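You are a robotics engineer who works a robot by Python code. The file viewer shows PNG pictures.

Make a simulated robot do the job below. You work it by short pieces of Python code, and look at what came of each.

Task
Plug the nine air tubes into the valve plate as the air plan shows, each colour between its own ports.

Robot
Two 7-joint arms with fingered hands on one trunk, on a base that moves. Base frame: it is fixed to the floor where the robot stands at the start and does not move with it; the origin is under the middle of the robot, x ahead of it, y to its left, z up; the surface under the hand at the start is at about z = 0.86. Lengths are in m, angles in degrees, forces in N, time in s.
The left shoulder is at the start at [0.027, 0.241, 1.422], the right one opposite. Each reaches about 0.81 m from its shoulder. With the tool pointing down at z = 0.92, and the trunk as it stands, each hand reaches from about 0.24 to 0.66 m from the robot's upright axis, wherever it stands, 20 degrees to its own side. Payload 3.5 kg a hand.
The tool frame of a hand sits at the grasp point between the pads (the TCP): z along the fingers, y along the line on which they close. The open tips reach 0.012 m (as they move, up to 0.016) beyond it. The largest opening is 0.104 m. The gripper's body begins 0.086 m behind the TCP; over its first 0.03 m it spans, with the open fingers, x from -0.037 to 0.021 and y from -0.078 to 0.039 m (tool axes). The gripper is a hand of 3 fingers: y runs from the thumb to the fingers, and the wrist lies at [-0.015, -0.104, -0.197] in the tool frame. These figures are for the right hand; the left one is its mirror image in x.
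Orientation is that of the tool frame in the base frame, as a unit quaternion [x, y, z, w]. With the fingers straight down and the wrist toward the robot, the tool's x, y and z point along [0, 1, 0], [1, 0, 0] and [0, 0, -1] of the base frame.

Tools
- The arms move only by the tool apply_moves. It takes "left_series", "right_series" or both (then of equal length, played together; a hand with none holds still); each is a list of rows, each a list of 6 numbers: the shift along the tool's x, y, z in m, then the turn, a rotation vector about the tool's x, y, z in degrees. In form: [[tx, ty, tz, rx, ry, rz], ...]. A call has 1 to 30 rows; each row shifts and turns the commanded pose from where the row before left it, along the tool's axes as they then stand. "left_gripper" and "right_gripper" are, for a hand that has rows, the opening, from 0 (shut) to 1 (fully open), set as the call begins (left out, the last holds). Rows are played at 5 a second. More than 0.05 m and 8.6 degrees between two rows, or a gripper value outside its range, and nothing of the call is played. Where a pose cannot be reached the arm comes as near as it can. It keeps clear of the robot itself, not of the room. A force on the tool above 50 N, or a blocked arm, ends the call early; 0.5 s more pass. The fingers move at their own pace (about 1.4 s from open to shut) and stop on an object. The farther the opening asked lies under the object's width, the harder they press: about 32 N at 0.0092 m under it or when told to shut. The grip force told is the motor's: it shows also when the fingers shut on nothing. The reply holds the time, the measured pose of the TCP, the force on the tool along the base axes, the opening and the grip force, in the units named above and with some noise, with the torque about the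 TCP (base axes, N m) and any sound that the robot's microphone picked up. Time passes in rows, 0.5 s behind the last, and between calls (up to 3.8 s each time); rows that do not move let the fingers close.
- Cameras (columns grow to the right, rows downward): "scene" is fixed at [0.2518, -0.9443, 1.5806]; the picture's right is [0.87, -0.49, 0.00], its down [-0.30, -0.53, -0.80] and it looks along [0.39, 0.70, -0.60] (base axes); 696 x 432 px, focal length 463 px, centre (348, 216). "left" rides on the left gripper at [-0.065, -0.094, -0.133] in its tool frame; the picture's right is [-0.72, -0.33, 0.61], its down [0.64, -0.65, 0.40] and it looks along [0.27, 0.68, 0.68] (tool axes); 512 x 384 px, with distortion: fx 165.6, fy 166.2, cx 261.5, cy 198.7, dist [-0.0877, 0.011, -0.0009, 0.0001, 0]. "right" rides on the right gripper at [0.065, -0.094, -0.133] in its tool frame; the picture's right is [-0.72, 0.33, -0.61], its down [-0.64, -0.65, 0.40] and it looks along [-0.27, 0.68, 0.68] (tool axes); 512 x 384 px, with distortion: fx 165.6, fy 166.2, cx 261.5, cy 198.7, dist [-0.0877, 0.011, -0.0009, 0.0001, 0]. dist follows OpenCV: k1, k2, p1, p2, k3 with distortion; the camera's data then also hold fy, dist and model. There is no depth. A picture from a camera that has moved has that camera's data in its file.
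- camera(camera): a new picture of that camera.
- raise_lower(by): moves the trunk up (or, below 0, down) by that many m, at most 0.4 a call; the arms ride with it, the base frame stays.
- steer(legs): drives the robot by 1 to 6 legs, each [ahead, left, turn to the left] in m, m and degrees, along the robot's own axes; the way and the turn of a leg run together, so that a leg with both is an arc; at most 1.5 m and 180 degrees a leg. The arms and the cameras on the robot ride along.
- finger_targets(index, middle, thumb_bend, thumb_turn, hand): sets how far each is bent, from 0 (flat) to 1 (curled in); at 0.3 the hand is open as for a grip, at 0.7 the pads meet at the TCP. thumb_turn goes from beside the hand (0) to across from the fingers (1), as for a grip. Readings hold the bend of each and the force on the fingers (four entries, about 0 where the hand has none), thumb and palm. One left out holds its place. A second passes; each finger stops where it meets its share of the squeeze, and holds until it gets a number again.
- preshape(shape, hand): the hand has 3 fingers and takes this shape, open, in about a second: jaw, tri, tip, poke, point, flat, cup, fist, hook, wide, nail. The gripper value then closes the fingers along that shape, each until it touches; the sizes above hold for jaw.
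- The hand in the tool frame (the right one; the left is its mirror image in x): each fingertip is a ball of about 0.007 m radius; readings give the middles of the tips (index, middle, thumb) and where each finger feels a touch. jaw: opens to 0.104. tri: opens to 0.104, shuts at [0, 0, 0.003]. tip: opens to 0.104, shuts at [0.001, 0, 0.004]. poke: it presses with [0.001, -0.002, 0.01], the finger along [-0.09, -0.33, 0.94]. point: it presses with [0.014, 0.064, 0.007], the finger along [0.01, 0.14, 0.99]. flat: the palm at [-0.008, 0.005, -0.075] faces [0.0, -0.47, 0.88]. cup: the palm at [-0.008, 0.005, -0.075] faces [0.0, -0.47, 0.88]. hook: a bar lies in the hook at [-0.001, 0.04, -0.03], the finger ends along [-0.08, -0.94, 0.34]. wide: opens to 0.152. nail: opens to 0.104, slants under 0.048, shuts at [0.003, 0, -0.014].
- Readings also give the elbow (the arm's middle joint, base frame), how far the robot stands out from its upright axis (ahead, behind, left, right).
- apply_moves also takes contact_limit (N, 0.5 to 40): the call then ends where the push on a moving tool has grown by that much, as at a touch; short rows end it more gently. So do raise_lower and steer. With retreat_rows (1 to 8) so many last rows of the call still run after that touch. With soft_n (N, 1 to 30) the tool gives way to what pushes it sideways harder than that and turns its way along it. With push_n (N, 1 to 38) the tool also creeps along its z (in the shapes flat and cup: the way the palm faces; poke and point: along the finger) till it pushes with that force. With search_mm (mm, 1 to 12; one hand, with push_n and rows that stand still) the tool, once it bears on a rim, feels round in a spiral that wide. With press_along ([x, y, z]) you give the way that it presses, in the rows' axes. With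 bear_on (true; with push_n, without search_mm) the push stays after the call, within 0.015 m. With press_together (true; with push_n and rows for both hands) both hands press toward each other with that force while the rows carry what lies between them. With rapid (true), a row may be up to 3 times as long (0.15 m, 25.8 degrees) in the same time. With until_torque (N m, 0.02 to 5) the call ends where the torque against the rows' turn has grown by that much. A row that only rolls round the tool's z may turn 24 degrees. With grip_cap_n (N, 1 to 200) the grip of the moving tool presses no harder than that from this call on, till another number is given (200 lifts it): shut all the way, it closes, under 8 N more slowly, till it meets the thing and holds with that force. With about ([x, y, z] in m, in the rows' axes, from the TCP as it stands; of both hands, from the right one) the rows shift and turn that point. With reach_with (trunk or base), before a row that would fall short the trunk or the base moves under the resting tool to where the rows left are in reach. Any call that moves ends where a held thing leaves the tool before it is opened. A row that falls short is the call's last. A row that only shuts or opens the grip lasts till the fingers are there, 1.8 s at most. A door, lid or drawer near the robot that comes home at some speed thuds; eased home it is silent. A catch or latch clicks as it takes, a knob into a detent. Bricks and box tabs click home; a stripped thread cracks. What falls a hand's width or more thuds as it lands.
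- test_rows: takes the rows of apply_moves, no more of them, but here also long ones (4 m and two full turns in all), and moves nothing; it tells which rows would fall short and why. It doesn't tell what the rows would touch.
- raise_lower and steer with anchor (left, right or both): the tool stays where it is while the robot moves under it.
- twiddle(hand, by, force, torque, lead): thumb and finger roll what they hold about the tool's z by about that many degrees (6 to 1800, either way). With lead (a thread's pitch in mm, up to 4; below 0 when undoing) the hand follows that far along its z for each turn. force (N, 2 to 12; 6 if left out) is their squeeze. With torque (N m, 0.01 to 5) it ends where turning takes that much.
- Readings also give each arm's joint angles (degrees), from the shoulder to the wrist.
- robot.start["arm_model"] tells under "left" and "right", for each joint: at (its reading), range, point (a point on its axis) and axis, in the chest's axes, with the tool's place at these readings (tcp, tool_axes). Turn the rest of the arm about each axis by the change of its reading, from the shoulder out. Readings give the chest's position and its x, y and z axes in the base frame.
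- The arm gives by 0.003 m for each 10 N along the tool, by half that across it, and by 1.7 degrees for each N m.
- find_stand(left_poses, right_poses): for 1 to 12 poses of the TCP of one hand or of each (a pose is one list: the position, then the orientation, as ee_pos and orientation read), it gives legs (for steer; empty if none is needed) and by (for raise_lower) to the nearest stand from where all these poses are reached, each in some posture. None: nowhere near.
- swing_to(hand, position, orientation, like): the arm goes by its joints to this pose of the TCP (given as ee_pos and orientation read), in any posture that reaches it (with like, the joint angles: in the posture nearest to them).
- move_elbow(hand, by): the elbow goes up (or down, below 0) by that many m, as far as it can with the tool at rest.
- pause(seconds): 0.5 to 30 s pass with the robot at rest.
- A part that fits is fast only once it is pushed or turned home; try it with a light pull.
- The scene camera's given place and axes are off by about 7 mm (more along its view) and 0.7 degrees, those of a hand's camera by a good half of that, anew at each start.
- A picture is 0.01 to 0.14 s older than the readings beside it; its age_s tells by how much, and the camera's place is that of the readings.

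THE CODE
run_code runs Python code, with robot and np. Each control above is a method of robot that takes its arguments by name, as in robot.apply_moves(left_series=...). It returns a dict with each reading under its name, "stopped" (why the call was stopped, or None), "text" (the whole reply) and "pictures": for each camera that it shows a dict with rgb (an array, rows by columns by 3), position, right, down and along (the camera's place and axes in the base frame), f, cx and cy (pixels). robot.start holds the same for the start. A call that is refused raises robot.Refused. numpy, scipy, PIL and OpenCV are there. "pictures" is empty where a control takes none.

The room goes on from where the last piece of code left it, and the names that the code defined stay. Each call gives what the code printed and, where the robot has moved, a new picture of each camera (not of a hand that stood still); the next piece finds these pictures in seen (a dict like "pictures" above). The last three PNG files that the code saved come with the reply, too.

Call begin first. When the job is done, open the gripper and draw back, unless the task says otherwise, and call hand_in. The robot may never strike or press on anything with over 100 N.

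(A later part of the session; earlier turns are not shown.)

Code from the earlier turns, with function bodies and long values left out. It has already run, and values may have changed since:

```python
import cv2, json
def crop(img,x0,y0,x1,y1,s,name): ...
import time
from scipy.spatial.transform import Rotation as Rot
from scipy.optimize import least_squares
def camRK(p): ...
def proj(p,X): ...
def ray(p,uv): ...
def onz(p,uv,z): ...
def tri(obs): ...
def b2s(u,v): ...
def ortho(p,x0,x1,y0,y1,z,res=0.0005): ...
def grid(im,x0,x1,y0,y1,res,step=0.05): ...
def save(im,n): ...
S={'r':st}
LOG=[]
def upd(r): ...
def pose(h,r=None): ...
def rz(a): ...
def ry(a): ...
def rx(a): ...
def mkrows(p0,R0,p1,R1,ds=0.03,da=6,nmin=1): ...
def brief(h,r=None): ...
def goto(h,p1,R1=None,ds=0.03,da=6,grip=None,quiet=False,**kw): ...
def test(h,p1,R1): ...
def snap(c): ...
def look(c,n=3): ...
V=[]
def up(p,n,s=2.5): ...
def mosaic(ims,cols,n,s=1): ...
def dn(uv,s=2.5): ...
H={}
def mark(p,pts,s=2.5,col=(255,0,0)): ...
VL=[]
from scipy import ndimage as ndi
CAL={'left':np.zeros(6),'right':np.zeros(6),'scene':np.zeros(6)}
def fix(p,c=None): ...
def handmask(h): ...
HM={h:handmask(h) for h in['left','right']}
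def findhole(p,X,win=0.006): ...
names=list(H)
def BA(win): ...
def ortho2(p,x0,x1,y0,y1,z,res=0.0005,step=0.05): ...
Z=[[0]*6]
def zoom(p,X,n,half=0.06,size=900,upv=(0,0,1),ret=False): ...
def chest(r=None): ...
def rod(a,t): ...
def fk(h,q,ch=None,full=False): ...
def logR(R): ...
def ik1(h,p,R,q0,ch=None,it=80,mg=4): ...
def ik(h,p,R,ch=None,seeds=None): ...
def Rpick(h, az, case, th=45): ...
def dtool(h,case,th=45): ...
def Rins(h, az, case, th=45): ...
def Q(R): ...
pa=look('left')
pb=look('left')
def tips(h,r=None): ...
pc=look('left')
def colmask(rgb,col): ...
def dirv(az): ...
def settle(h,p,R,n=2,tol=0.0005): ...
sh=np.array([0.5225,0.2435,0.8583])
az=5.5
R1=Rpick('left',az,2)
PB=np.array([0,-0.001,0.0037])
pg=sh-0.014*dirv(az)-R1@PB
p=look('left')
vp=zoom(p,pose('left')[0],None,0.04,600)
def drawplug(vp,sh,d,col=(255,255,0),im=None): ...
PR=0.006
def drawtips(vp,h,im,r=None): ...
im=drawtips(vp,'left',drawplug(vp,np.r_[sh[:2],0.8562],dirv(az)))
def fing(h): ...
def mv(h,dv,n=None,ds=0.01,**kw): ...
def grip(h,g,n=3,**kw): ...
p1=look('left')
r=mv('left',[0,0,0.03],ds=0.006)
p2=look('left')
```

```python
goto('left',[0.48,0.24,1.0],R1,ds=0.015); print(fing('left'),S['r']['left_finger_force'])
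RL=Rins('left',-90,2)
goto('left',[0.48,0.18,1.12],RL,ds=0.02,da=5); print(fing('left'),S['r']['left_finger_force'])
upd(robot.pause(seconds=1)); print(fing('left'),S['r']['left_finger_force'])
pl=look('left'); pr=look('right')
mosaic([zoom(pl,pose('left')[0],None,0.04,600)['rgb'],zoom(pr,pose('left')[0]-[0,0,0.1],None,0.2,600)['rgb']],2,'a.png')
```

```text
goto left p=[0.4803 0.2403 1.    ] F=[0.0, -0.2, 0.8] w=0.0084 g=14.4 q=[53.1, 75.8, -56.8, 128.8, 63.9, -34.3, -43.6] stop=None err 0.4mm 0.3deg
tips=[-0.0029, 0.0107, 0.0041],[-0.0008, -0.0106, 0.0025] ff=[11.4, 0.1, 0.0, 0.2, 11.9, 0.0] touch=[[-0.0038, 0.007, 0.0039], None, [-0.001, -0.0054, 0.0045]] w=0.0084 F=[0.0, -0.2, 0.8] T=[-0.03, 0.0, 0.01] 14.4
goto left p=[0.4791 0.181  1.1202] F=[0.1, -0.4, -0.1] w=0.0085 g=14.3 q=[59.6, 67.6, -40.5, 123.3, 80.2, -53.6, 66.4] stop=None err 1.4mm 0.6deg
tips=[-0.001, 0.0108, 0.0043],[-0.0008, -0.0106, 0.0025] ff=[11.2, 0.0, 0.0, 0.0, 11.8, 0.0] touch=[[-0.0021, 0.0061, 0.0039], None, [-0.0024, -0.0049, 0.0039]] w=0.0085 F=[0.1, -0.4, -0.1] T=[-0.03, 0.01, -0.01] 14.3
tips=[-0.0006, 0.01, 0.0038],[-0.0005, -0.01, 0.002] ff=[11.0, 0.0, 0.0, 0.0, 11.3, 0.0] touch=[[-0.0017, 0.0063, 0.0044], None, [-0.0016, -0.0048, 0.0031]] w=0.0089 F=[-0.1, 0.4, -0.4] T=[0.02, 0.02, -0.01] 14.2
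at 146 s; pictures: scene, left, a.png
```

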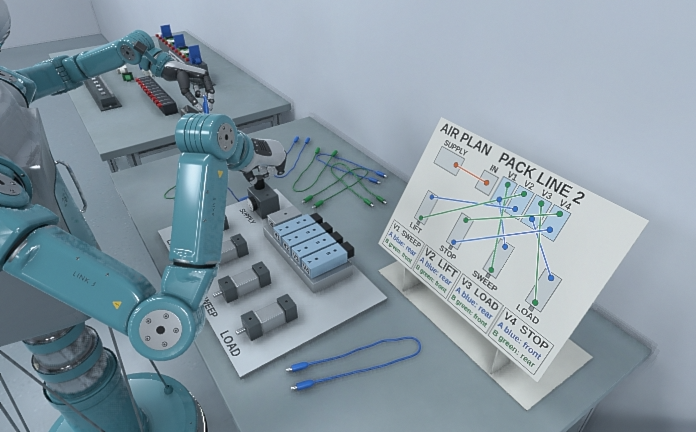

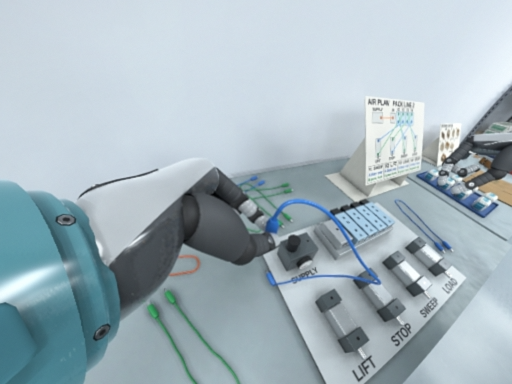

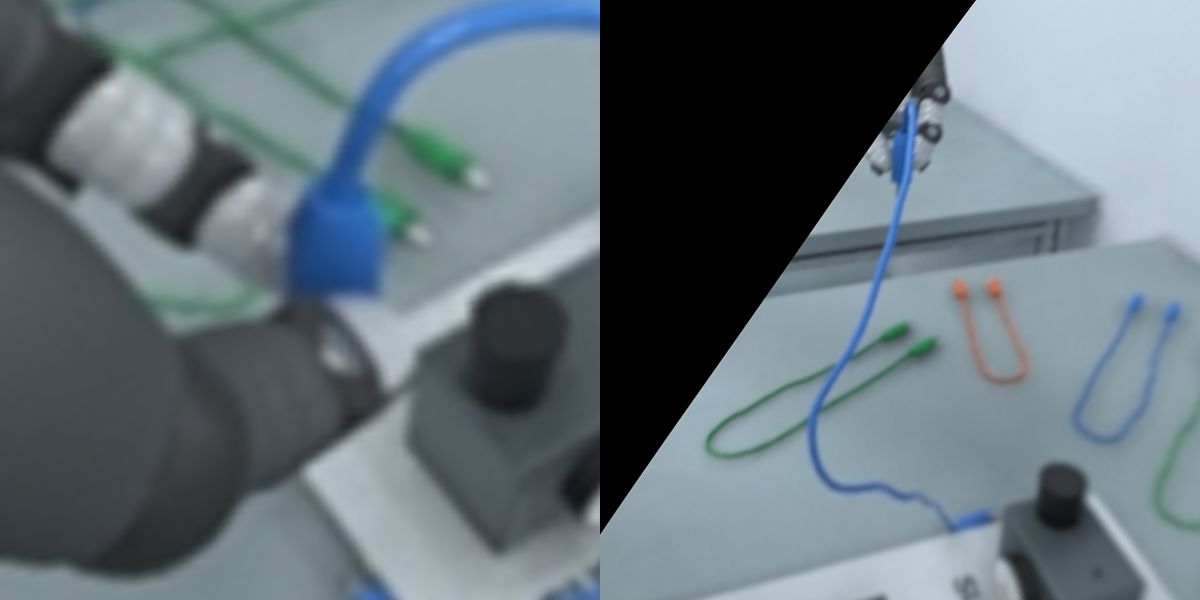

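```python
def inhand(p,X):
    return False
def pnp(p,skip=(),win=0.004,verbose=True,sp=0.0015,sa=0.004):
    q=fix(p) if not p.get('fixed') else p
    c=np.zeros(6)
    for it in range(2):
        qq=fix(q,c); obs=[]
        for k in names:
            if k in skip: continue
            uv=findhole(qq,H[k],win if it==0 else 0.003)
            if uv is not None: obs.append((k,uv))
        if len(obs)<3: 
            if verbose: print('pnp: few',len(obs))
            return q,None
        X=np.array([H[k] for k,_ in obs]); U=np.array([u for _,u in obs])
        f=lambda c:np.r_[(proj(fix(q,c),X)-U).ravel(),c[:3]/sp*0.15,c[3:]/sa*0.15]
        s=least_squares(f,c,loss='cauchy',f_scale=0.3,x_scale=0.001); c=s.x
    qq=fix(q,c); res=np.linalg.norm(proj(qq,X)-U,axis=1)
    R0,t0,_,_=camRK(q); R1_,t1,_,_=camRK(qq); dR=R1_@R0.T
    corr=lambda X:t1+dR@(np.asarray(X)-t0)
    if verbose and p['cam'] in('left','right'):
        tcp=np.array(p['state'][p['cam']+'_ee_pos'])
        print('pnp',p['cam'],len(obs),'med res %.2f'%np.median(res),'tcp shift mm',np.round((corr(tcp)-tcp)*1e3,2),'rot deg',np.round(np.degrees(logR(dR)),2))
    return qq,corr
for p_ in V+VL[:10]+[pl,pr]: pnp(p_)
```

```text
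pnp right 17 med res 0.09 tcp shift mm [-0.33 -1.07  0.66] rot deg [ 0.06  0.01 -0.03]
pnp right 15 med res 0.07 tcp shift mm [ 0.12  0.14 -0.93] rot deg [ 0.08  0.03 -0.03]
pnp right 13 med res 0.06 tcp shift mm [-0.03 -0.06  0.35] rot deg [-0.    0.05  0.03]
pnp right 11 med res 0.10 tcp shift mm [0.42 0.79 0.94] rot deg [0.19 0.   0.06]
pnp right 11 med res 0.10 tcp shift mm [ 0.07 -0.11 -0.59] rot deg [ 0.09 -0.01 -0.04]
pnp right 13 med res 0.08 tcp shift mm [-0.89  0.12 -0.11] rot deg [ 0.09 -0.1   0.05]
pnp right 12 med res 0.07 tcp shift mm [ 0.29  0.15 -0.06] rot deg [ 0.03 -0.04 -0.01]
pnp right 18 med res 0.12 tcp shift mm [ 0.49 -0.19 -0.09] rot deg [0.   0.12 0.05]
pnp right 13 med res 0.04 tcp shift mm [-0.39 -0.19 -0.24] rot deg [ 0.04 -0.09  0.01]
pnp right 14 med res 0.07 tcp shift mm [ 0.26 -0.21  0.37] rot deg [0.   0.04 0.  ]
pnp right 13 med res 0.06 tcp shift mm [-0.27  0.13  0.04] rot deg [-0.02  0.04 -0.  ]
pnp right 11 med res 0.10 tcp shift mm [ 0.29 -0.49 -0.32] rot deg [-0.04 -0.03 -0.04]
pnp left 13 med res 0.06 tcp shift mm [-0.12  0.83 -1.16] rot deg [-0.16  0.1  -0.05]
pnp left 15 med res 0.09 tcp shift mm [ 0.18  0.39 -0.47] rot deg [-0.16  0.05 -0.04]
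pnp left 14 med res 0.10 tcp shift mm [ 0.73 -0.4  -1.25] rot deg [-0.14  0.02 -0.01]
pnp left 16 med res 0.07 tcp shift mm [ 0.63  0.96 -0.29] rot deg [-0.2   0.14  0.01]
pnp left 16 med res 0.08 tcp shift mm [ 0.3   0.73 -0.27] rot deg [-0.17  0.2  -0.02]
pnp left 17 med res 0.11 tcp shift mm [ 0.45  0.49 -0.24] rot deg [-0.07  0.33 -0.07]
pnp left 9 med res 0.07 tcp shift mm [-0.54 -0.27 -0.01] rot deg [ 0.05 -0.01  0.03]
pnp left 12 med res 0.09 tcp shift mm [1.78 0.28 0.47] rot deg [-0.07  0.14 -0.1 ]
pnp left 15 med res 0.08 tcp shift mm [ 0.7   0.95 -0.65] rot deg [-0.15  0.01 -0.04]
pnp left 10 med res 0.06 tcp shift mm [-0.09 -0.43  0.84] rot deg [ 0.02 -0.05 -0.06]
pnp left 16 med res 0.12 tcp shift mm [ 1.47  0.28 -1.08] rot deg [-0.11  0.11  0.12]
pnp right 12 med res 0.06 tcp shift mm [ 0.71 -0.24 -0.22] rot deg [ 0.02 -0.07 -0.03]
at 146 s; pictures: none, as the robot has not moved
```

```python
from scipy.sparse import lil_matrix
views=V+VL[:10]+[pl]
obs={}
for vi,p in enumerate(views):
    qq,_=pnp(p,verbose=False)
    l=[(names.index(k),findhole(qq,H[k],0.003)) for k in names]; l=[(k,u) for k,u in l if u is not None]
    l=[(k,u) for k,u in l if np.linalg.norm(proj(qq,H[names[k]])[0]-u)<0.6]
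    obs[vi]=l
nv=len(views)
def f(x):
    c={'left':x[:6],'right':x[6:12]}; X=x[12:66].reshape(-1,3); nu=x[66:].reshape(-1,6); r=[]
    for vi,l in obs.items():
        q=fix(views[vi],c[views[vi]['cam']]+nu[vi])
        r.append((proj(q,X[[a for a,b in l]])-np.array([b for a,b in l])).ravel()/0.08)
    r.append((nu/np.array([.0006]*3+[.0012]*3)).ravel())
    r.append(x[:12]/np.array(([.004]*3+[.007]*3)*2))
    return np.concatenate(r)
x0=np.r_[CAL['left'],CAL['right'],np.array([H[k] for k in names]).ravel(),np.zeros(6*nv)]
s=least_squares(f,x0,loss='soft_l1',f_scale=2,x_scale=0.001,max_nfev=25); x=s.x
print(CAL['left'],CAL['right']); CAL['left'],CAL['right']=x[:6],x[6:12]; print(CAL['left'],CAL['right'])
for i,k in enumerate(names): H[k]=x[12+3*i:15+3*i].copy(); print(k,H[k])
nu=x[66:].reshape(-1,6); print(nu.std(0))
VF=[fix(views[vi],CAL[views[vi]['cam']]+nu[vi]) for vi in range(nv)]
# plate top height by photo-consistency on the text
for z in np.arange(0.852,0.8605,0.001):
    ims=[ortho(VF[i],0.295,0.335,-0.27,-0.17,z,0.0005).astype(float).mean(2) for i in(0,5,6,7,15,16)]
    ims=[(a-ndi.gaussian_filter(a,8)) for a in ims]; ims=[a/a.std() for a in ims]
    print(round(z,4),np.mean(ims,0).std().round(4),end='; ')
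```

```text
[-0.0016 -0.0019  0.0042 -0.0105  0.007   0.003 ] [-0.0026  0.0034  0.0055 -0.0083 -0.0025 -0.0052]
[-0.0022 -0.0008  0.0046 -0.0074  0.0081  0.0007] [-0.0028  0.0038  0.005  -0.0059 -0.0006 -0.0047]
SUP [0.5584 0.0212 0.9206]
IN [ 0.5663 -0.0784  0.9206]
V1B [ 0.5952 -0.1262  0.9205]
V1A [ 0.5473 -0.1301  0.9205]
V2B [ 0.5987 -0.1711  0.9205]
V2A [ 0.5509 -0.1749  0.9206]
V3B [ 0.6022 -0.216   0.9205]
V3A [ 0.5544 -0.2199  0.9204]
V4B [ 0.6059 -0.261   0.9204]
V4A [ 0.558  -0.2648  0.9204]
STr [ 0.4386 -0.0886  0.9004]
SWr [ 0.448  -0.2083  0.9005]
SWf [ 0.3691 -0.2146  0.9004]
LOr [ 0.4575 -0.3282  0.9002]
LOf [ 0.3785 -0.3346  0.9   ]
LIr [0.4293 0.0311 0.9005]
STf [ 0.3597 -0.0948  0.9004]
LIf [0.3505 0.0249 0.9002]
[0.0004 0.0005 0.0005 0.0007 0.0007 0.0007]
0.852 0.6169; 0.853 0.6417; 0.854 0.6737; 0.855 0.7142; 0.856 0.7634; 0.857 0.8189; 0.858 0.8727; 0.859 0.9127; 0.86 0.927;
at 146 s; pictures: none, as the robot has not moved
```

```python
PA=4.5; RP=rz(PA); OP=np.r_[H['LIr'][:2],0]
def toP(X): return (np.asarray(X)-OP)@RP
def fromP(U): return np.asarray(U)@RP.T+OP
for k in names: print(k,toP(H[k]),end='; ')
def sample(p,pts):
    sh_=pts.shape[:-1]; P_=pts.reshape(-1,3)
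    uv=proj(p,P_); R,t,K,d=camRK(p); c=(P_-t)@R
    hh,ww=p['rgb'].shape[:2]
    ok=(c[:,2]>0.01)&((c[:,0]**2+c[:,1]**2)<6*c[:,2]**2)&(uv[:,0]>2)&(uv[:,0]<ww-3)&(uv[:,1]>2)&(uv[:,1]<hh-3)
    uv[~ok]=0
    uv=uv.reshape(*sh_,2).astype(np.float32)
    return cv2.remap(p['rgb'].astype(np.float32),uv[...,0],uv[...,1],cv2.INTER_CUBIC),ok.reshape(sh_),uv
def pgrid(u0,u1,v0,v1,z,res):
    U,W=np.meshgrid(np.arange(u1,u0,-res),np.arange(v1,v0,-res),indexing='ij')
    return fromP(np.stack([U,W,np.full_like(U,z)],-1))
def tex(z,a,res=0.0005):
    pts=pgrid(*a,z,res); acc=0;ws=0
    for p in VF[:-1]:
        im,ok,uv=sample(p,pts)
        ok&=cv2.remap(HM[p['cam']],uv[...,0],uv[...,1],cv2.INTER_NEAREST)==0
        du=np.gradient(uv,axis=0); dv=np.gradient(uv,axis=1)
        J=np.stack([du,dv],-1); sv=np.linalg.svd(J,compute_uv=False)[...,1]
        w=np.minimum(sv,0.6)**5*ndi.gaussian_filter(ndi.binary_erosion(ok,iterations=14,border_value=1).astype(float),4)*ndi.binary_erosion(ok,iterations=3,border_value=1)
        acc=acc+im*w[...,None]; ws=ws+w
    return np.clip(acc/(ws[...,None]+1e-12),0,255)
TA=(-0.16,0.21,-0.47,0.11)
TEX={z:tex(z,TA) for z in(0.860,0.9003,0.9203)}
for z,n in zip(TEX,'abc'): save(grid(TEX[z].astype(np.uint8),*TA,0.0005,0.02 if 0 else 0.05),n+'.png')
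```

```text
SUP [ 0.1279 -0.02    0.9206]; IN [ 0.128  -0.1198  0.9206]; V1B [ 0.1531 -0.1698  0.9205]; V1A [ 0.105  -0.1699  0.9205]; V2B [ 0.1531 -0.2148  0.9205]; V2A [ 0.105  -0.2149  0.9206]; V3B [ 0.153  -0.2599  0.9205]; V3A [ 0.1051 -0.26    0.9204]; V4B [ 0.1532 -0.305   0.9204]; V4A [ 0.1051 -0.3051  0.9204]; STr [-0.0001 -0.12    0.9004]; SWr [-0.0001 -0.2401  0.9005]; SWf [-0.0793 -0.2402  0.9004]; LOr [-0.0001 -0.3604  0.9002]; LOf [-0.0793 -0.3606  0.9   ]; LIr [0.     0.     0.9005]; STf [-0.0792 -0.1201  0.9004]; LIf [-0.0791  0.0001  0.9002];
at 146 s; pictures: a.png, b.png, c.png
```

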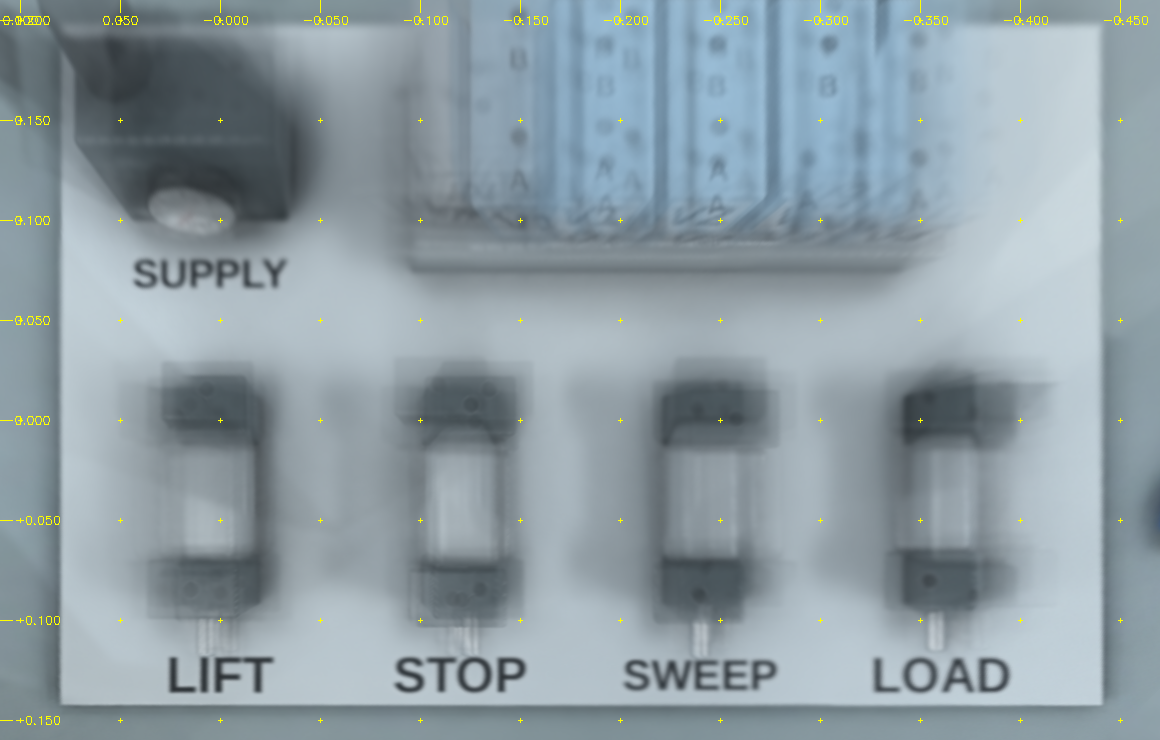

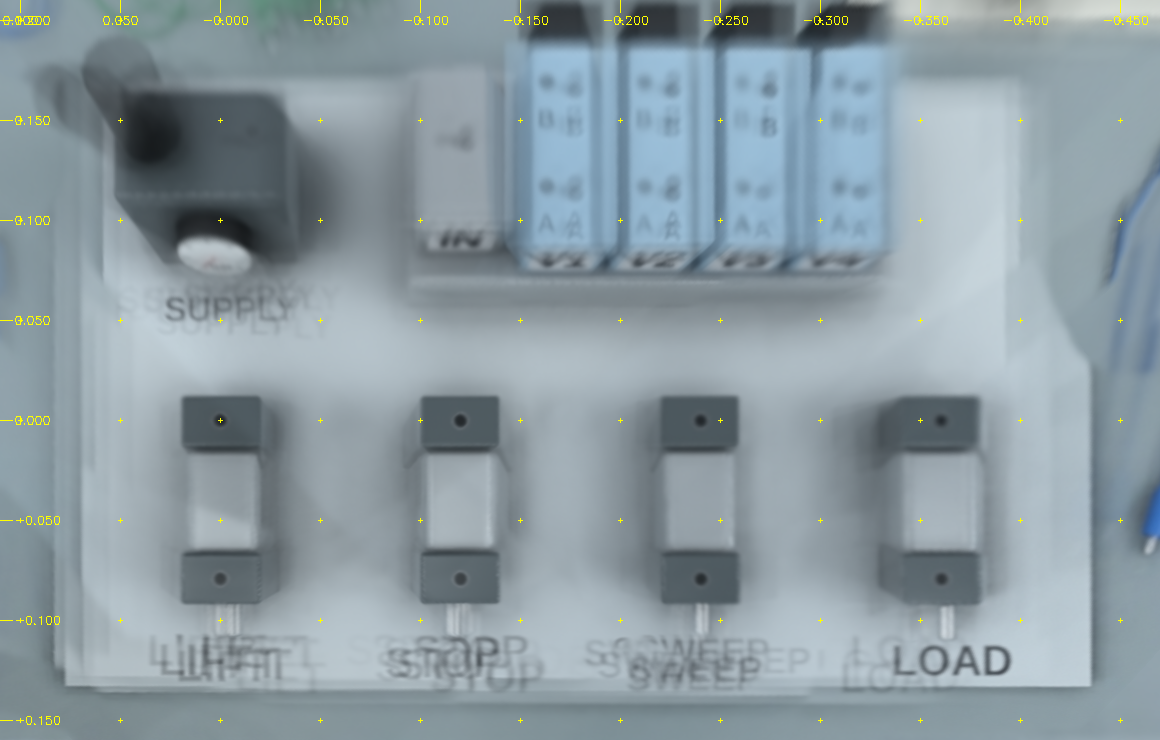

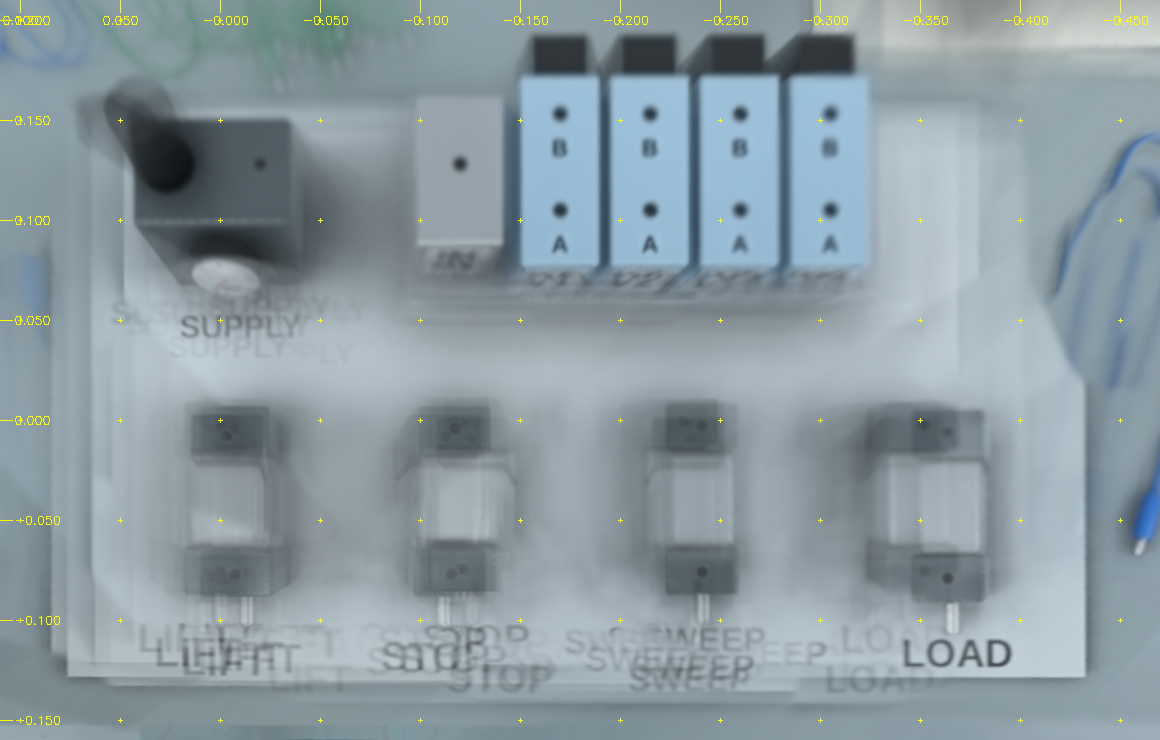

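```python
HP=dict(SUP=(0.128,-0.02),IN=(0.128,-0.12))
for i in range(4): HP['V%dA'%(i+1)]=(0.105,-0.17-0.045*i); HP['V%dB'%(i+1)]=(0.153,-0.17-0.045*i)
for i,k in enumerate(['LI','ST','SW','LO']): HP[k+'r']=(0,-0.12*i); HP[k+'f']=(-0.0792,-0.12*i)
for k in names: H[k]=fromP([*HP[k],0.9204 if HP[k][0]>0.05 else 0.9003])
PATCH=[]
for i in range(4):
    PATCH+= [((0.088,-0.17-0.045*i,0.9203),(0.008,0.009)),((0.136,-0.17-0.045*i,0.9203),(0.008,0.009))]
for v in[0.014,-0.014,-0.103,-0.137,-0.22,-0.26,-0.343,-0.378]: PATCH.append(((-0.129,v,0.86),(0.010,0.018)))
for v in[0.025,-0.015]: PATCH.append(((0.073,v,0.86),(0.011,0.019)))
TG={z:TEX[z].mean(2).astype(np.float32) for z in TEX}
def findpatch(p,c,hs,win):
    res=0.0005; X=fromP(c); 
    i0=int(round((TA[1]-c[0])/res)); j0=int(round((TA[3]-c[1])/res)); a=int(hs[0]/res); b=int(hs[1]/res); w=int(round(win/res))
    T=TG[c[2]][i0-a:i0+a+1,j0-b:j0+b+1]
    uc=TA[1]-i0*res; vc=TA[3]-j0*res
    U,W=np.meshgrid(uc-np.arange(-a-w,a+w+1)*res,vc-np.arange(-b-w,b+w+1)*res,indexing='ij')
    im,ok,uv=sample(p,fromP(np.stack([U,W,np.full_like(U,c[2])],-1)))
    if not ok.all(): return None
    m=cv2.matchTemplate(im.mean(2).astype(np.float32),T,cv2.TM_CCOEFF_NORMED)
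    i,j=np.unravel_index(np.argmax(m),m.shape)
    if m[i,j]<0.72 or i in(0,2*w) or j in(0,2*w): return None
    di=0.5*(m[i-1,j]-m[i+1,j])/(m[i-1,j]-2*m[i,j]+m[i+1,j]); dj=0.5*(m[i,j-1]-m[i,j+1])/(m[i,j-1]-2*m[i,j]+m[i,j+1])
    Y=fromP([uc-(i+di-w)*res,vc-(j+dj-w)*res,c[2]])
    return fromP([uc,vc,c[2]]),proj(p,Y)[0]
USED=set()
def pnp(p,skip=(),win=0.004,verbose=True,sp=0.0008,sa=0.002):
    q=fix(p) if not p.get('fixed') else p
    c=np.zeros(6)
    for it in range(2):
        qq=fix(q,c); obs=[]; w=win if it==0 else 0.003
        for k in names:
            if k in skip or k in USED: continue
            uv=findhole(qq,H[k],w)
            if uv is not None: obs.append((H[k],uv))
        for cc,hs in PATCH:
            o=findpatch(qq,cc,hs,w+0.001)
            if o is not None: obs.append(o)
        if len(obs)<3: 
            if verbose: print('pnp: few',len(obs))
            q=dict(q); q['npnp']=0
            return q,(lambda X:np.asarray(X))
        X=np.array([k for k,_ in obs]); U=np.array([u for _,u in obs])
        def f(c,sc):
            r=(proj(fix(q,c),X)-U)/0.12; n=np.linalg.norm(r,axis=1,keepdims=True)+1e-9
            r=r*np.sqrt(sc*sc*np.log1p((n/sc)**2))/n
            return np.r_[r.ravel(),c[:3]/sp,c[3:]/sa]
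        for sc in(8,2): c=least_squares(f,c,x_scale=0.001,args=(sc,)).x
    qq=fix(q,c); res=np.linalg.norm(proj(qq,X)-U,axis=1); qq['npnp']=int((res<0.4).sum()); qq['pnpX']=X[res<0.4]
    R0,t0,_,_=camRK(q); R1_,t1,_,_=camRK(qq); dR=R1_@R0.T
    corr=lambda X:t1+dR@(np.asarray(X)-t0)
    qq['dR']=dR
    if p['cam'] in('left','right'):
        tcp=np.array(p['state'][p['cam']+'_ee_pos']); qq['shift']=corr(tcp)-tcp
        if verbose: print('pnp',p['cam'],'%d/%d'%(qq['npnp'],len(obs)),'res %.2f'%np.median(res),'tcp shift mm',np.round(qq['shift']*1e3,2),'rot',np.round(np.degrees(logR(dR)),2))
    return qq,corr
t0=time.time()
for p_ in [V[0],V[5],VL[3],pl,pr]: pnp(p_)
print(time.time()-t0)
USED=set(names)
for p_ in [V[0],V[5],VL[3],pl,pr]: pnp(p_)
USED=set()
RR=Rins('right',90,2)
goto('right',[0.50,0.0,1.08],RR)
upd(robot.pause(seconds=0.5))
pr=look('right'); pl=look('left')
qr,_=pnp(pr); ql,_=pnp(pl)
mosaic([zoom(ql,pose('left')[0],None,0.04,600)['rgb'],zoom(qr,pose('left')[0],None,0.04,600)['rgb']],2,'a.png')
```

```text
pnp right 32/32 res 0.06 tcp shift mm [-0.27 -0.82  0.44] rot [ 0.01  0.04 -0.04]
pnp right 25/26 res 0.11 tcp shift mm [-0.66  0.23 -0.18] rot [ 0.02 -0.02  0.05]
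pnp left 33/33 res 0.08 tcp shift mm [-0.1   0.69 -0.05] rot [-0.06 -0.06  0.03]
pnp left 33/33 res 0.08 tcp shift mm [ 0.42 -0.02 -0.69] rot [ 0.02 -0.03  0.11]
pnp right 22/23 res 0.08 tcp shift mm [ 0.99 -0.   -0.41] rot [0.04 0.06 0.06]
2.5692713260650635
pnp right 15/15 res 0.06 tcp shift mm [-0.26 -0.73  0.56] rot [-0.03  0.04 -0.04]
pnp right 13/13 res 0.08 tcp shift mm [-0.57  0.24 -0.08] rot [0.02 0.01 0.05]
pnp left 17/17 res 0.11 tcp shift mm [0.1  0.63 0.01] rot [-0.05 -0.01  0.02]
pnp left 17/17 res 0.06 tcp shift mm [ 0.57  0.02 -0.59] rot [ 0.03 -0.    0.11]
pnp right 11/11 res 0.08 tcp shift mm [ 0.75  0.14 -0.08] rot [-0.01  0.01  0.05]
goto right p=[0.4999 0.0009 1.0804] F=[-0.2, -0.4, 0.0] w=0.0127 g=0.1 q=[47.5, 15.0, -30.9, 118.5, 37.5, -84.4, 68.6] stop=None err 1.0mm 0.5deg
pnp right 10/10 res 0.10 tcp shift mm [-0.43  0.31 -1.17] rot [0.   0.05 0.  ]
pnp left 28/29 res 0.08 tcp shift mm [ 0.48  0.04 -0.68] rot [ 0.01 -0.01  0.12]
at 148 s; pictures: scene, right, a.png
```

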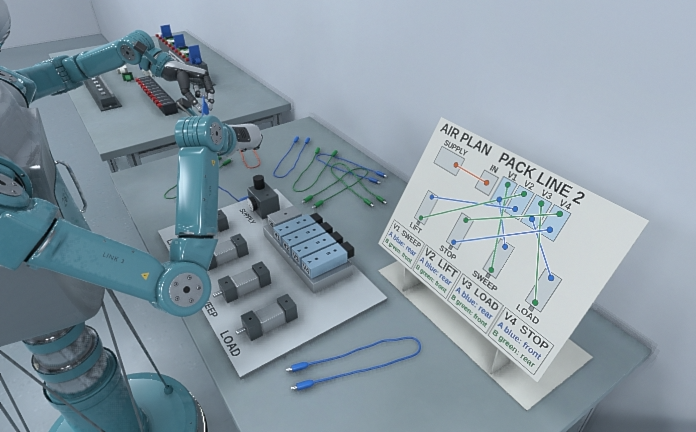

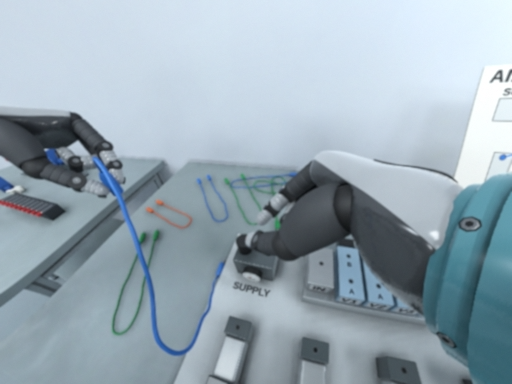

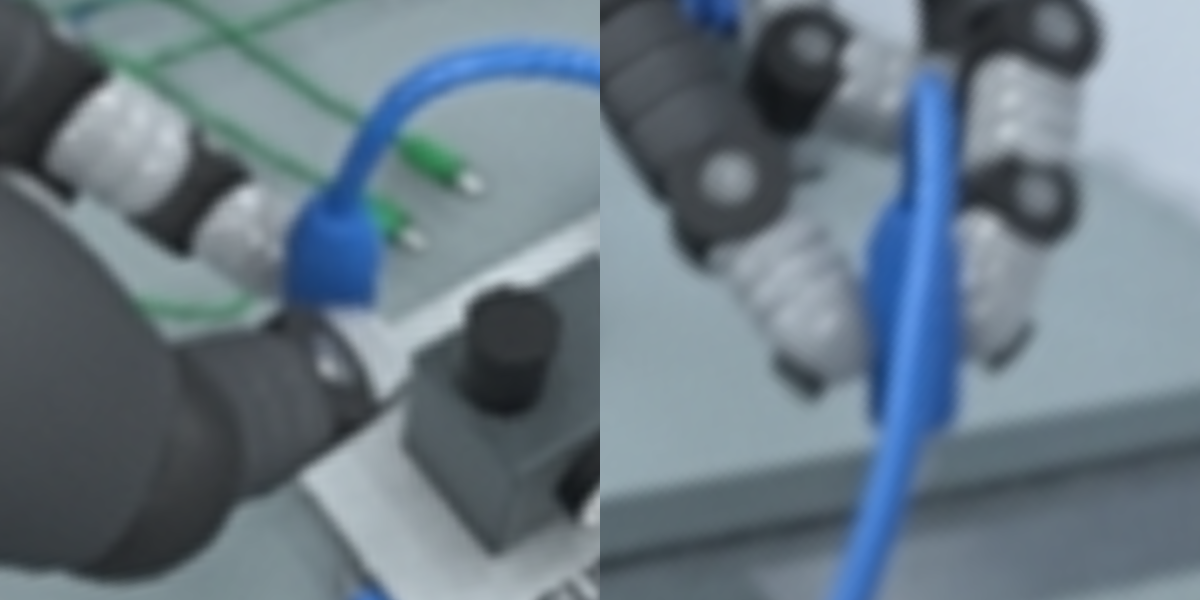

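```python
def toolcam(q,tp,tR):
    # express picture q in the frame (tp,tR)
    o=dict(q); o['position']=tR.T@(np.array(q['position'])-tp)
    for k in['right','down','along']: o[k]=tR.T@np.array(q[k])
    return o
def other(h): return 'left' if h=='right' else 'right'
def pair(h,verbose=True):
    a=look(h); b=look(other(h))
    qa,ca=pnp(a,verbose=verbose); qb,cb=pnp(b,verbose=verbose)
    p,R=pose(h); tp=ca(p); tR=qa.get('dR',np.eye(3))@R
    return dict(own=toolcam(qa,tp,tR),oth=toolcam(qb,tp,tR),tp=tp,tR=tR,qa=qa,qb=qb,tips=np.array(S['r'][h+'_fingertips']))
goto('right',[0.55,0.04,1.02],RR)
PRS=[]
for az_ in[-45,-125]:
    goto('left',[0.47,0.14,1.11],Rins('left',az_,2),ds=0.02,da=5); upd(robot.pause(seconds=1.0)); print(fing('left'))
    PRS.append(pair('left'))
d0=dtool('left',2)
mosaic([zoom(pp[k],PB,None,0.035,500,upv=-d0)['rgb'] for pp in PRS for k in('own','oth')],2,'a.png')
```

```text
goto right p=[0.5514 0.0414 1.019 ] F=[0.1, -0.1, -0.4] w=0.0127 g=0.1 q=[48.2, 11.5, -38.2, 101.0, 33.8, -68.8, 65.2] stop=None err 2.2mm 0.4deg
goto left p=[0.4713 0.1394 1.1111] F=[0.3, 0.6, 0.6] w=0.0095 g=14.8 q=[68.0, 41.5, -54.2, 142.7, 29.0, -109.3, 130.2] stop=None err 1.8mm 0.6deg
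tips=[-0.0037, 0.0097, 0.0032],[-0.0007, -0.011, 0.0023] ff=[12.0, 0.0, 0.1, 0.0, 11.9, 0.0] touch=[[-0.0029, 0.0067, 0.0039], None, [-0.002, -0.0055, 0.0035]] w=0.0097 F=[-0.5, 0.0, 0.4] T=[0.02, -0.01, 0.01]
pnp left 17/17 res 0.07 tcp shift mm [ 0.87  0.03 -0.38] rot [ 0.02 -0.08  0.07]
pnp right 5/5 res 0.06 tcp shift mm [ 0.13  0.27 -1.35] rot [0.02 0.02 0.06]
goto left p=[0.4712 0.1388 1.1097] F=[0.2, -0.6, -0.6] w=0.0 g=6.6 q=[61.8, 59.7, -45.4, 136.0, 52.1, -67.6, 99.8] stop=stopped in row 8 (left hand): the held thing left the tool; the commanded pose is now the measured one err 1.7mm 49.5deg
tips=[-0.005, -0.0124, -0.0046],[0.006, 0.0095, -0.0036] ff=[0.1, 0.0, 0.0, 0.1, 0.1, 0.0] touch=None w=0.0 F=[-0.1, -0.3, 0.1] T=[0.01, -0.01, -0.02]
pnp left 26/26 res 0.06 tcp shift mm [ 1.18 -1.09  0.62] rot [-0.02 -0.09 -0.01]
pnp right 5/5 res 0.07 tcp shift mm [ 0.16  0.29 -1.3 ] rot [0.03 0.01 0.07]
at 157 s; pictures: scene, right, left, a.png
```

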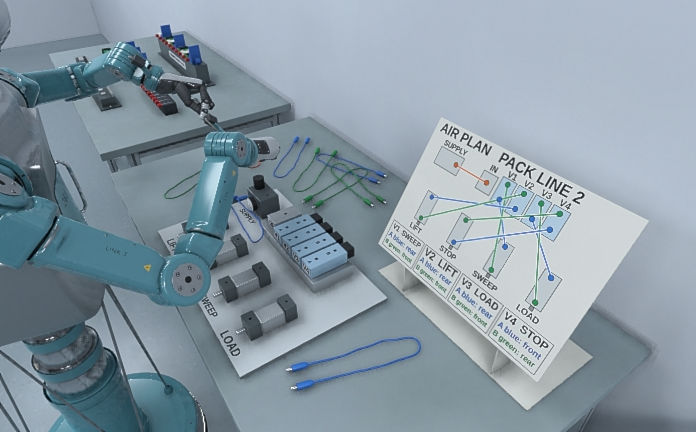

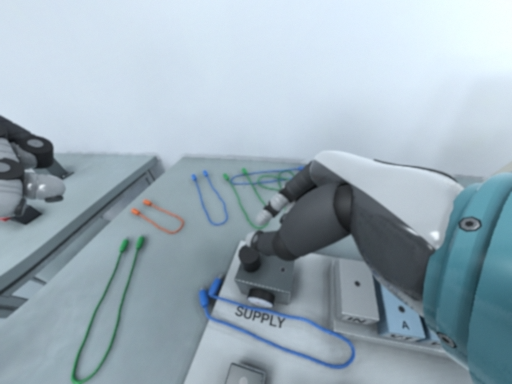

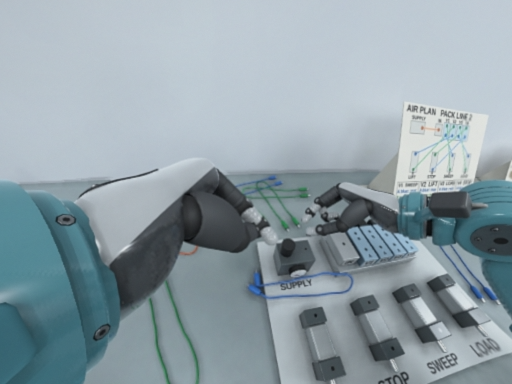

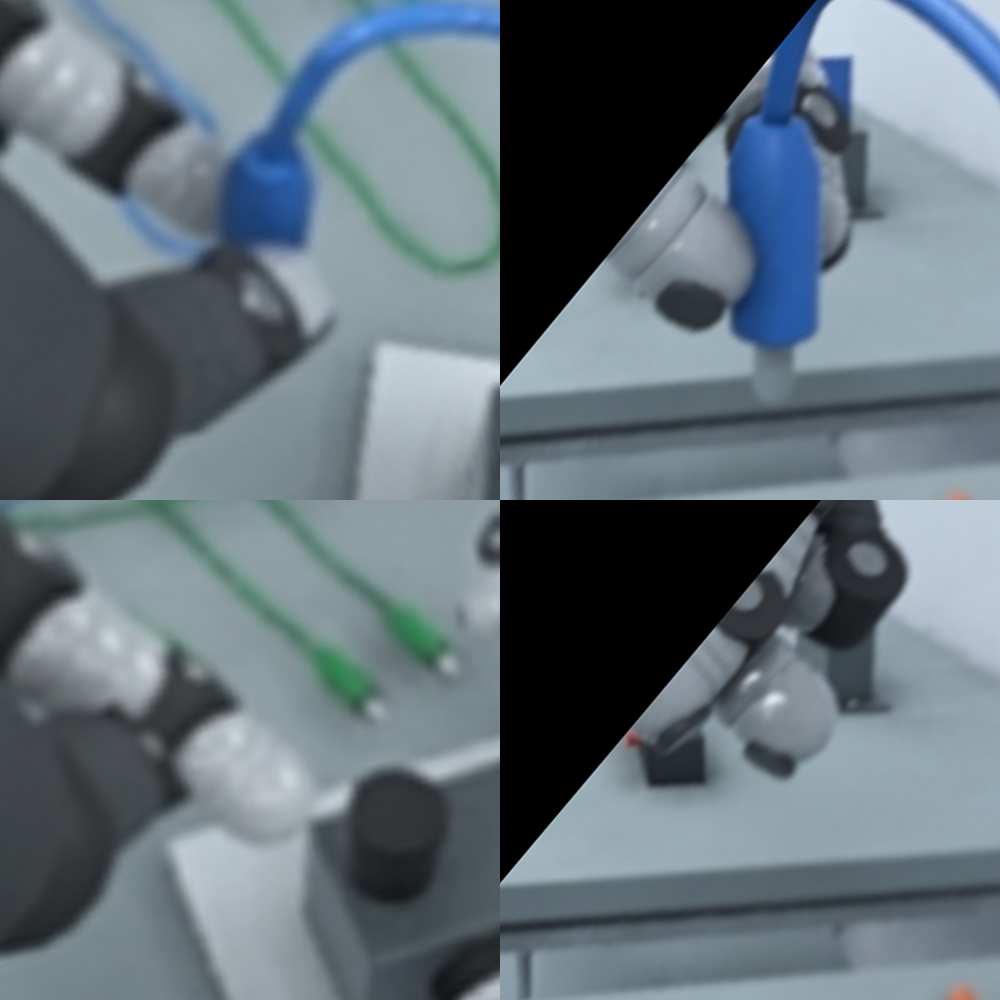

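```python
grip('left',0.3); print(fing('left'))
goto('right',[0.50,-0.15,1.08],RR)
goto('left',[0.53,0.20,1.0],Rins('left',-90,2)); upd(robot.pause(seconds=0.5))
pl=look('left'); ql,_=pnp(pl)
save(ortho2(ql,0.40,0.60,-0.10,0.22,0.862,0.0003,0.02),'a.png')
for l in LOG[-12:]: print(l['time'],l['left_finger_force'],l['left_fingertips'][0],l['left_fingertips'][2],l['left_force'],l['right_force'],[x for x in l['text'].split('\n') if 'sound' in x or 'hear' in x])
```

```text
tips=[-0.0005, 0.0218, 0.0046],[-0.0001, -0.0238, 0.0031] ff=[0.0, 0.0, 0.0, 0.0, 0.0, 0.0] touch=None w=0.0297 F=[-0.8, 0.0, 0.5] T=[-0.02, 0.0, -0.01]
goto right p=[ 0.4982 -0.1505  1.0802] F=[0.0, 1.0, -0.4] w=0.0127 g=0.0 q=[39.7, 39.1, -15.2, 121.1, 61.8, -76.3, 58.2] stop=None err 1.9mm 0.4deg
goto left p=[0.532  0.1996 1.0001] F=[0.1, 0.4, 0.1] w=0.0297 g=0.0 q=[52.0, 62.1, -50.7, 106.9, 79.0, -38.5, 49.3] stop=None err 2.0mm 0.3deg
pnp left 25/25 res 0.08 tcp shift mm [ 0.11 -0.97 -0.04] rot [0.06 0.01 0.07]
144.4 14.2 [-0.0006, 0.01, 0.0038] [-0.0005, -0.01, 0.002] [-0.1, 0.4, -0.4] [0.0, -0.5, 0.4] []
147.4 14.5 [-0.0006, 0.01, 0.0038] [0.0013, -0.01, 0.0028] [-0.9, 0.1, 0.1] [-0.2, -0.4, 0.0] []
148.2 14.4 [-0.0016, 0.0093, 0.0033] [0.0011, -0.0112, 0.0028] [-0.6, 0.4, -0.6] [0.0, 0.1, -0.1] []
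149.3 14.5 [-0.0016, 0.0093, 0.0033] [0.0011, -0.0112, 0.0028] [0.2, -0.8, 0.1] [0.1, -0.1, -0.4] []
151.8 14.8 [-0.0021, 0.0096, 0.0029] [-0.0004, -0.0108, 0.0018] [0.3, 0.6, 0.6] [-0.2, -0.2, -0.9] []
153.1 14.6 [-0.0037, 0.0097, 0.0032] [-0.0007, -0.011, 0.0023] [-0.5, 0.0, 0.4] [-0.5, 0.3, 0.2] []
155.7 6.6 [-0.0016, 0.0083, 0.0052] [-0.0001, -0.0065, 0.0045] [0.2, -0.6, -0.6] [-0.2, 0.6, -0.4] ['heard: thud']
157.1 32.3 [-0.005, -0.0124, -0.0046] [0.006, 0.0095, -0.0036] [-0.1, -0.3, 0.1] [0.6, -0.5, 0.0] []
158.7 0.0 [-0.0005, 0.0218, 0.0046] [-0.0001, -0.0238, 0.0031] [-0.8, 0.0, 0.5] [-0.5, 0.3, 0.0] []
160.7 0.1 [-0.0005, 0.0218, 0.0046] [-0.0001, -0.0238, 0.0031] [-0.1, -0.6, -1.1] [0.0, 1.0, -0.4] []
162.4 0.0 [-0.0005, 0.0218, 0.0046] [-0.0001, -0.0238, 0.0031] [0.1, 0.4, 0.1] [1.8, 0.8, -0.1] []
162.9 0.0 [-0.0005, 0.0218, 0.0046] [-0.0001, -0.0238, 0.0031] [0.4, -0.4, 0.3] [0.5, -0.4, 0.4] []
at 163 s; pictures: scene, right, left, a.png
```

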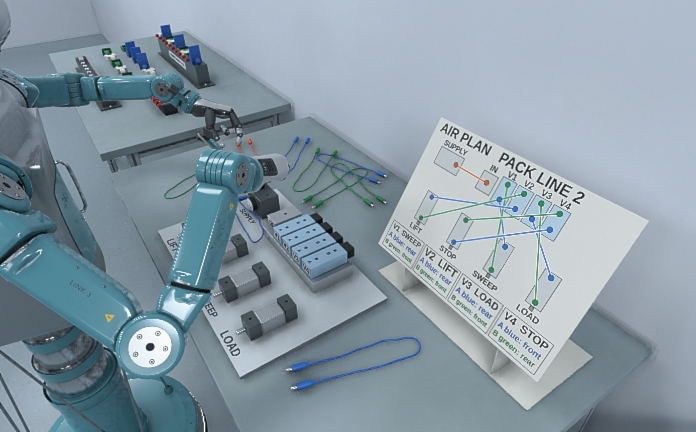

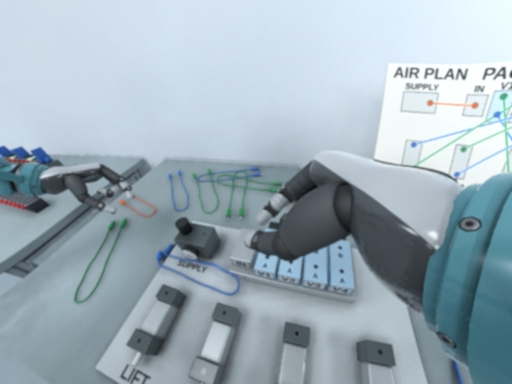

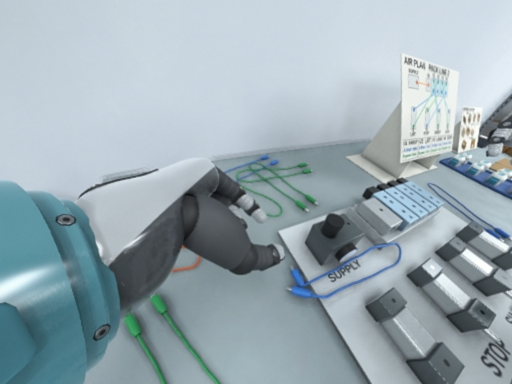

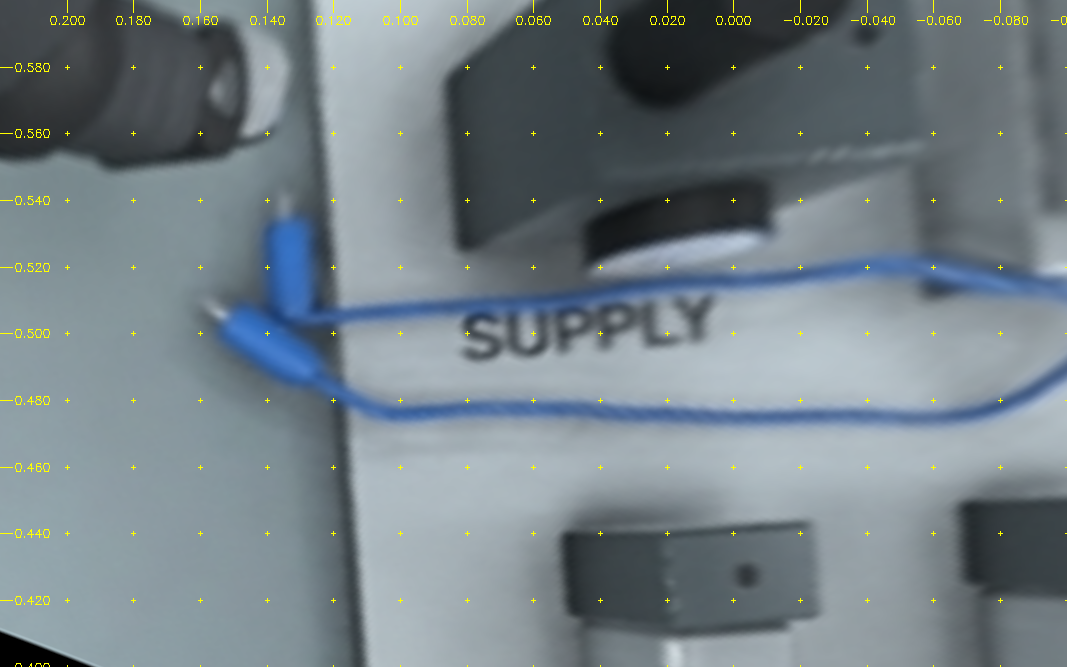

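```python
PR=0.006; PL=0.032
def unit(v): v=np.array(v,float); return v/np.linalg.norm(v)
def basis(d):
    a=unit(np.cross(d,[0.31,0.53,0.79])); return a,np.cross(d,a)
_t=np.linspace(0,2*np.pi,20,endpoint=False)
def plugpts(sh,d):
    a,b=basis(d); c=np.cos(_t)[:,None]*a+np.sin(_t)[:,None]*b
    return np.concatenate([sh+s*d+r*c for s,r in[(0,PR),(-0.024,PR),(-PL,0.0037)]])
def sdhull(uv,P_):
    h=uv[cv2.convexHull(uv.astype(np.float32),returnPoints=False)[:,0]]
    e=np.roll(h,-1,0)-h; L=np.linalg.norm(e,axis=1); k=L>1e-6; h=h[k];e=e[k]/L[k,None]
    n=np.stack([e[:,1],-e[:,0]],1); 
    if ((h.mean(0)-h)*n).sum(1).mean()>0: n=-n
    return (P_@n.T-(h*n).sum(1)).max(1)
def segray(t,v,A,B):
    # distance of rays (t,v) to segment AB, and depth along ray
    u=B-A; w=t-A; b=v@u; c=u@u; d_=v@w; e=u@w
    s=np.clip((e-b*d_)/np.maximum(c-b*b,1e-12),0,1); Pn=A+s[:,None]*u-t; dep=(Pn*v).sum(1)
    return np.linalg.norm(Pn-dep[:,None]*v,axis=1),dep
def fingercaps(h,tp_,shape='tip'):
    I,M,T=np.array(tp_); 
    caps=[(I,I+[0,0.005,-0.022],0.0075),(T,T+[0,-0.013,-0.019],0.0085),(T+[0,-0.013,-0.019],T+[0,-0.030,-0.045],0.0105)]
    if shape!='tip' and shape!='nail': caps.append((M,M+[0,0.005,-0.022],0.0075))
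    return caps
def fitplug(vs,sh,d,col,flat=False,caps=(),n=None,outer=3,prior=None,size=140,half=0.028):
    sh=np.array(sh,float); d=unit(d); ims=[]
    for it in range(outer):
        data=[]
        for q in vs:
            cen=sh-0.014*d
            vp=zoom(q,cen,None,half,size,upv=-d if not flat else (0,0,1))
            M=colmask(vp['rgb'],col).ravel()
            jj,ii=np.meshgrid(np.arange(size),np.arange(size)); P_=np.stack([jj.ravel(),ii.ravel()],1).astype(float)
            mm=size/(2*half)/1000
            sd=sdhull(proj(vp,plugpts(sh,d)),P_)/mm
            t,v=ray(vp,P_)
            W=(np.abs(sd)<(5 if it==0 else 3)).astype(float)
            dd,_=segray(t,v,sh-(PL+0.001)*d,sh-0.05*d); W[dd<0.0045]=0
            _,dp=segray(t,v,sh,sh-PL*d)
            for A,B,r in caps:
                dd,dep=segray(t,v,A,B); W[(dd<r+0.001)&(dep<dp+0.003)&(M<0.7)]=0
            W[vp['rgb'].reshape(-1,3).sum(1)==0]=0
            ins=(sd<-1.5)&(M>0.3)
            top=np.percentile(M[ins],50) if ins.sum()>20 else 1
            M=np.clip(M/top,0,1)
            D=np.linalg.norm(cen-vp['position']); sig=0.45*D/q['f']*1000+0.1
            k=W>0; data.append((vp,P_[k],M[k],mm,sig))
        a,b=basis(d)
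        def par(x):
            if flat: return sh+np.r_[x[:2],0]*1e-3,rz(x[2])@d
            d2=unit(d+np.radians(x[3])*a+np.radians(x[4])*b); return sh-0.014*d+x[:3]*1e-3+0.014*d2,d2
        def f(x):
            s2,d2=par(x); pts=plugpts(s2,d2); r=[]
            for vp,P_,M,mm,sig in data:
                sd=sdhull(proj(vp,pts),P_)/mm
                r.append((1/(1+np.exp(np.clip(sd/sig,-30,30)))-M))
            r.append(x*0.01)
            if prior is not None: r.append(prior(s2,d2))
            return np.concatenate(r)
        s=least_squares(f,np.zeros(3 if flat else 5),diff_step=None,loss='soft_l1',f_scale=0.3,jac='3-point',x_scale=1,max_nfev=25) if 0 else least_squares(f,np.zeros(3 if flat else 5),jac=lambda x:np.stack([(f(x+0.05*e)-f(x-0.05*e))/0.1 for e in np.eye(len(x))],1),loss='soft_l1',f_scale=0.3,max_nfev=20)
        sh,d=par(s.x)
    rms=float(np.sqrt(np.mean(s.fun**2)))
    ims=[]
    for q in vs:
        vp=zoom(q,sh-0.012*d,None,0.032,400,upv=-d if not flat else (0,0,1)); ims.append(drawplug(vp,sh,d))
    if n: mosaic(ims,min(len(ims),4),n)
    return sh,d,rms,ims
def azi(d): return np.degrees(np.arctan2(d[1],d[0]))
t0=time.time()
for vs in([fix(pa)],[fix(pb)],[fix(pc)],[fix(VL[12])],[fix(pa),fix(pb),fix(pc),fix(VL[12])]):
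    s_,d_,rms,_=fitplug(vs,[0.5225,0.2435,0.8562],dirv(5.5),'b',flat=True,n='a.png'); print(s_,azi(d_),rms)
s_,d_,rms,_=fitplug(vs,[0.5225,0.2435,0.8562],dirv(5.5),'b',n='b.png'); print(s_,d_,rms)
pp=PRS[0]
s_,d_,rms,_=fitplug([pp['own'],pp['oth']],PB+0.014*d0,d0,'b',caps=fingercaps('left',pp['tips']),n='c.png'); print(s_,d_,rms,s_-0.012*d_)
print(time.time()-t0)
```

```text
[0.5219 0.2426 0.8562] 7.499564914530996 0.10759441679500091
[0.5248 0.2416 0.8562] 6.862276688928998 0.2031170457459852
[0.5207 0.2421 0.8562] 7.001604268704529 0.1549184343746323
[0.5194 0.2439 0.8562] 5.653632703503036 0.15256409019914707
[0.5212 0.2423 0.8562] 6.612072724631344 0.28120744173903794
[0.5198 0.243  0.8575] [ 0.9959  0.0873 -0.0227] 0.27438679789691295
[0.0059 0.0009 0.0142] [0.7132 0.0372 0.6999] 0.11237631198570415 [-0.0026  0.0005  0.0058]
9.319624900817871
at 163 s; pictures: a.png, b.png, c.png
```

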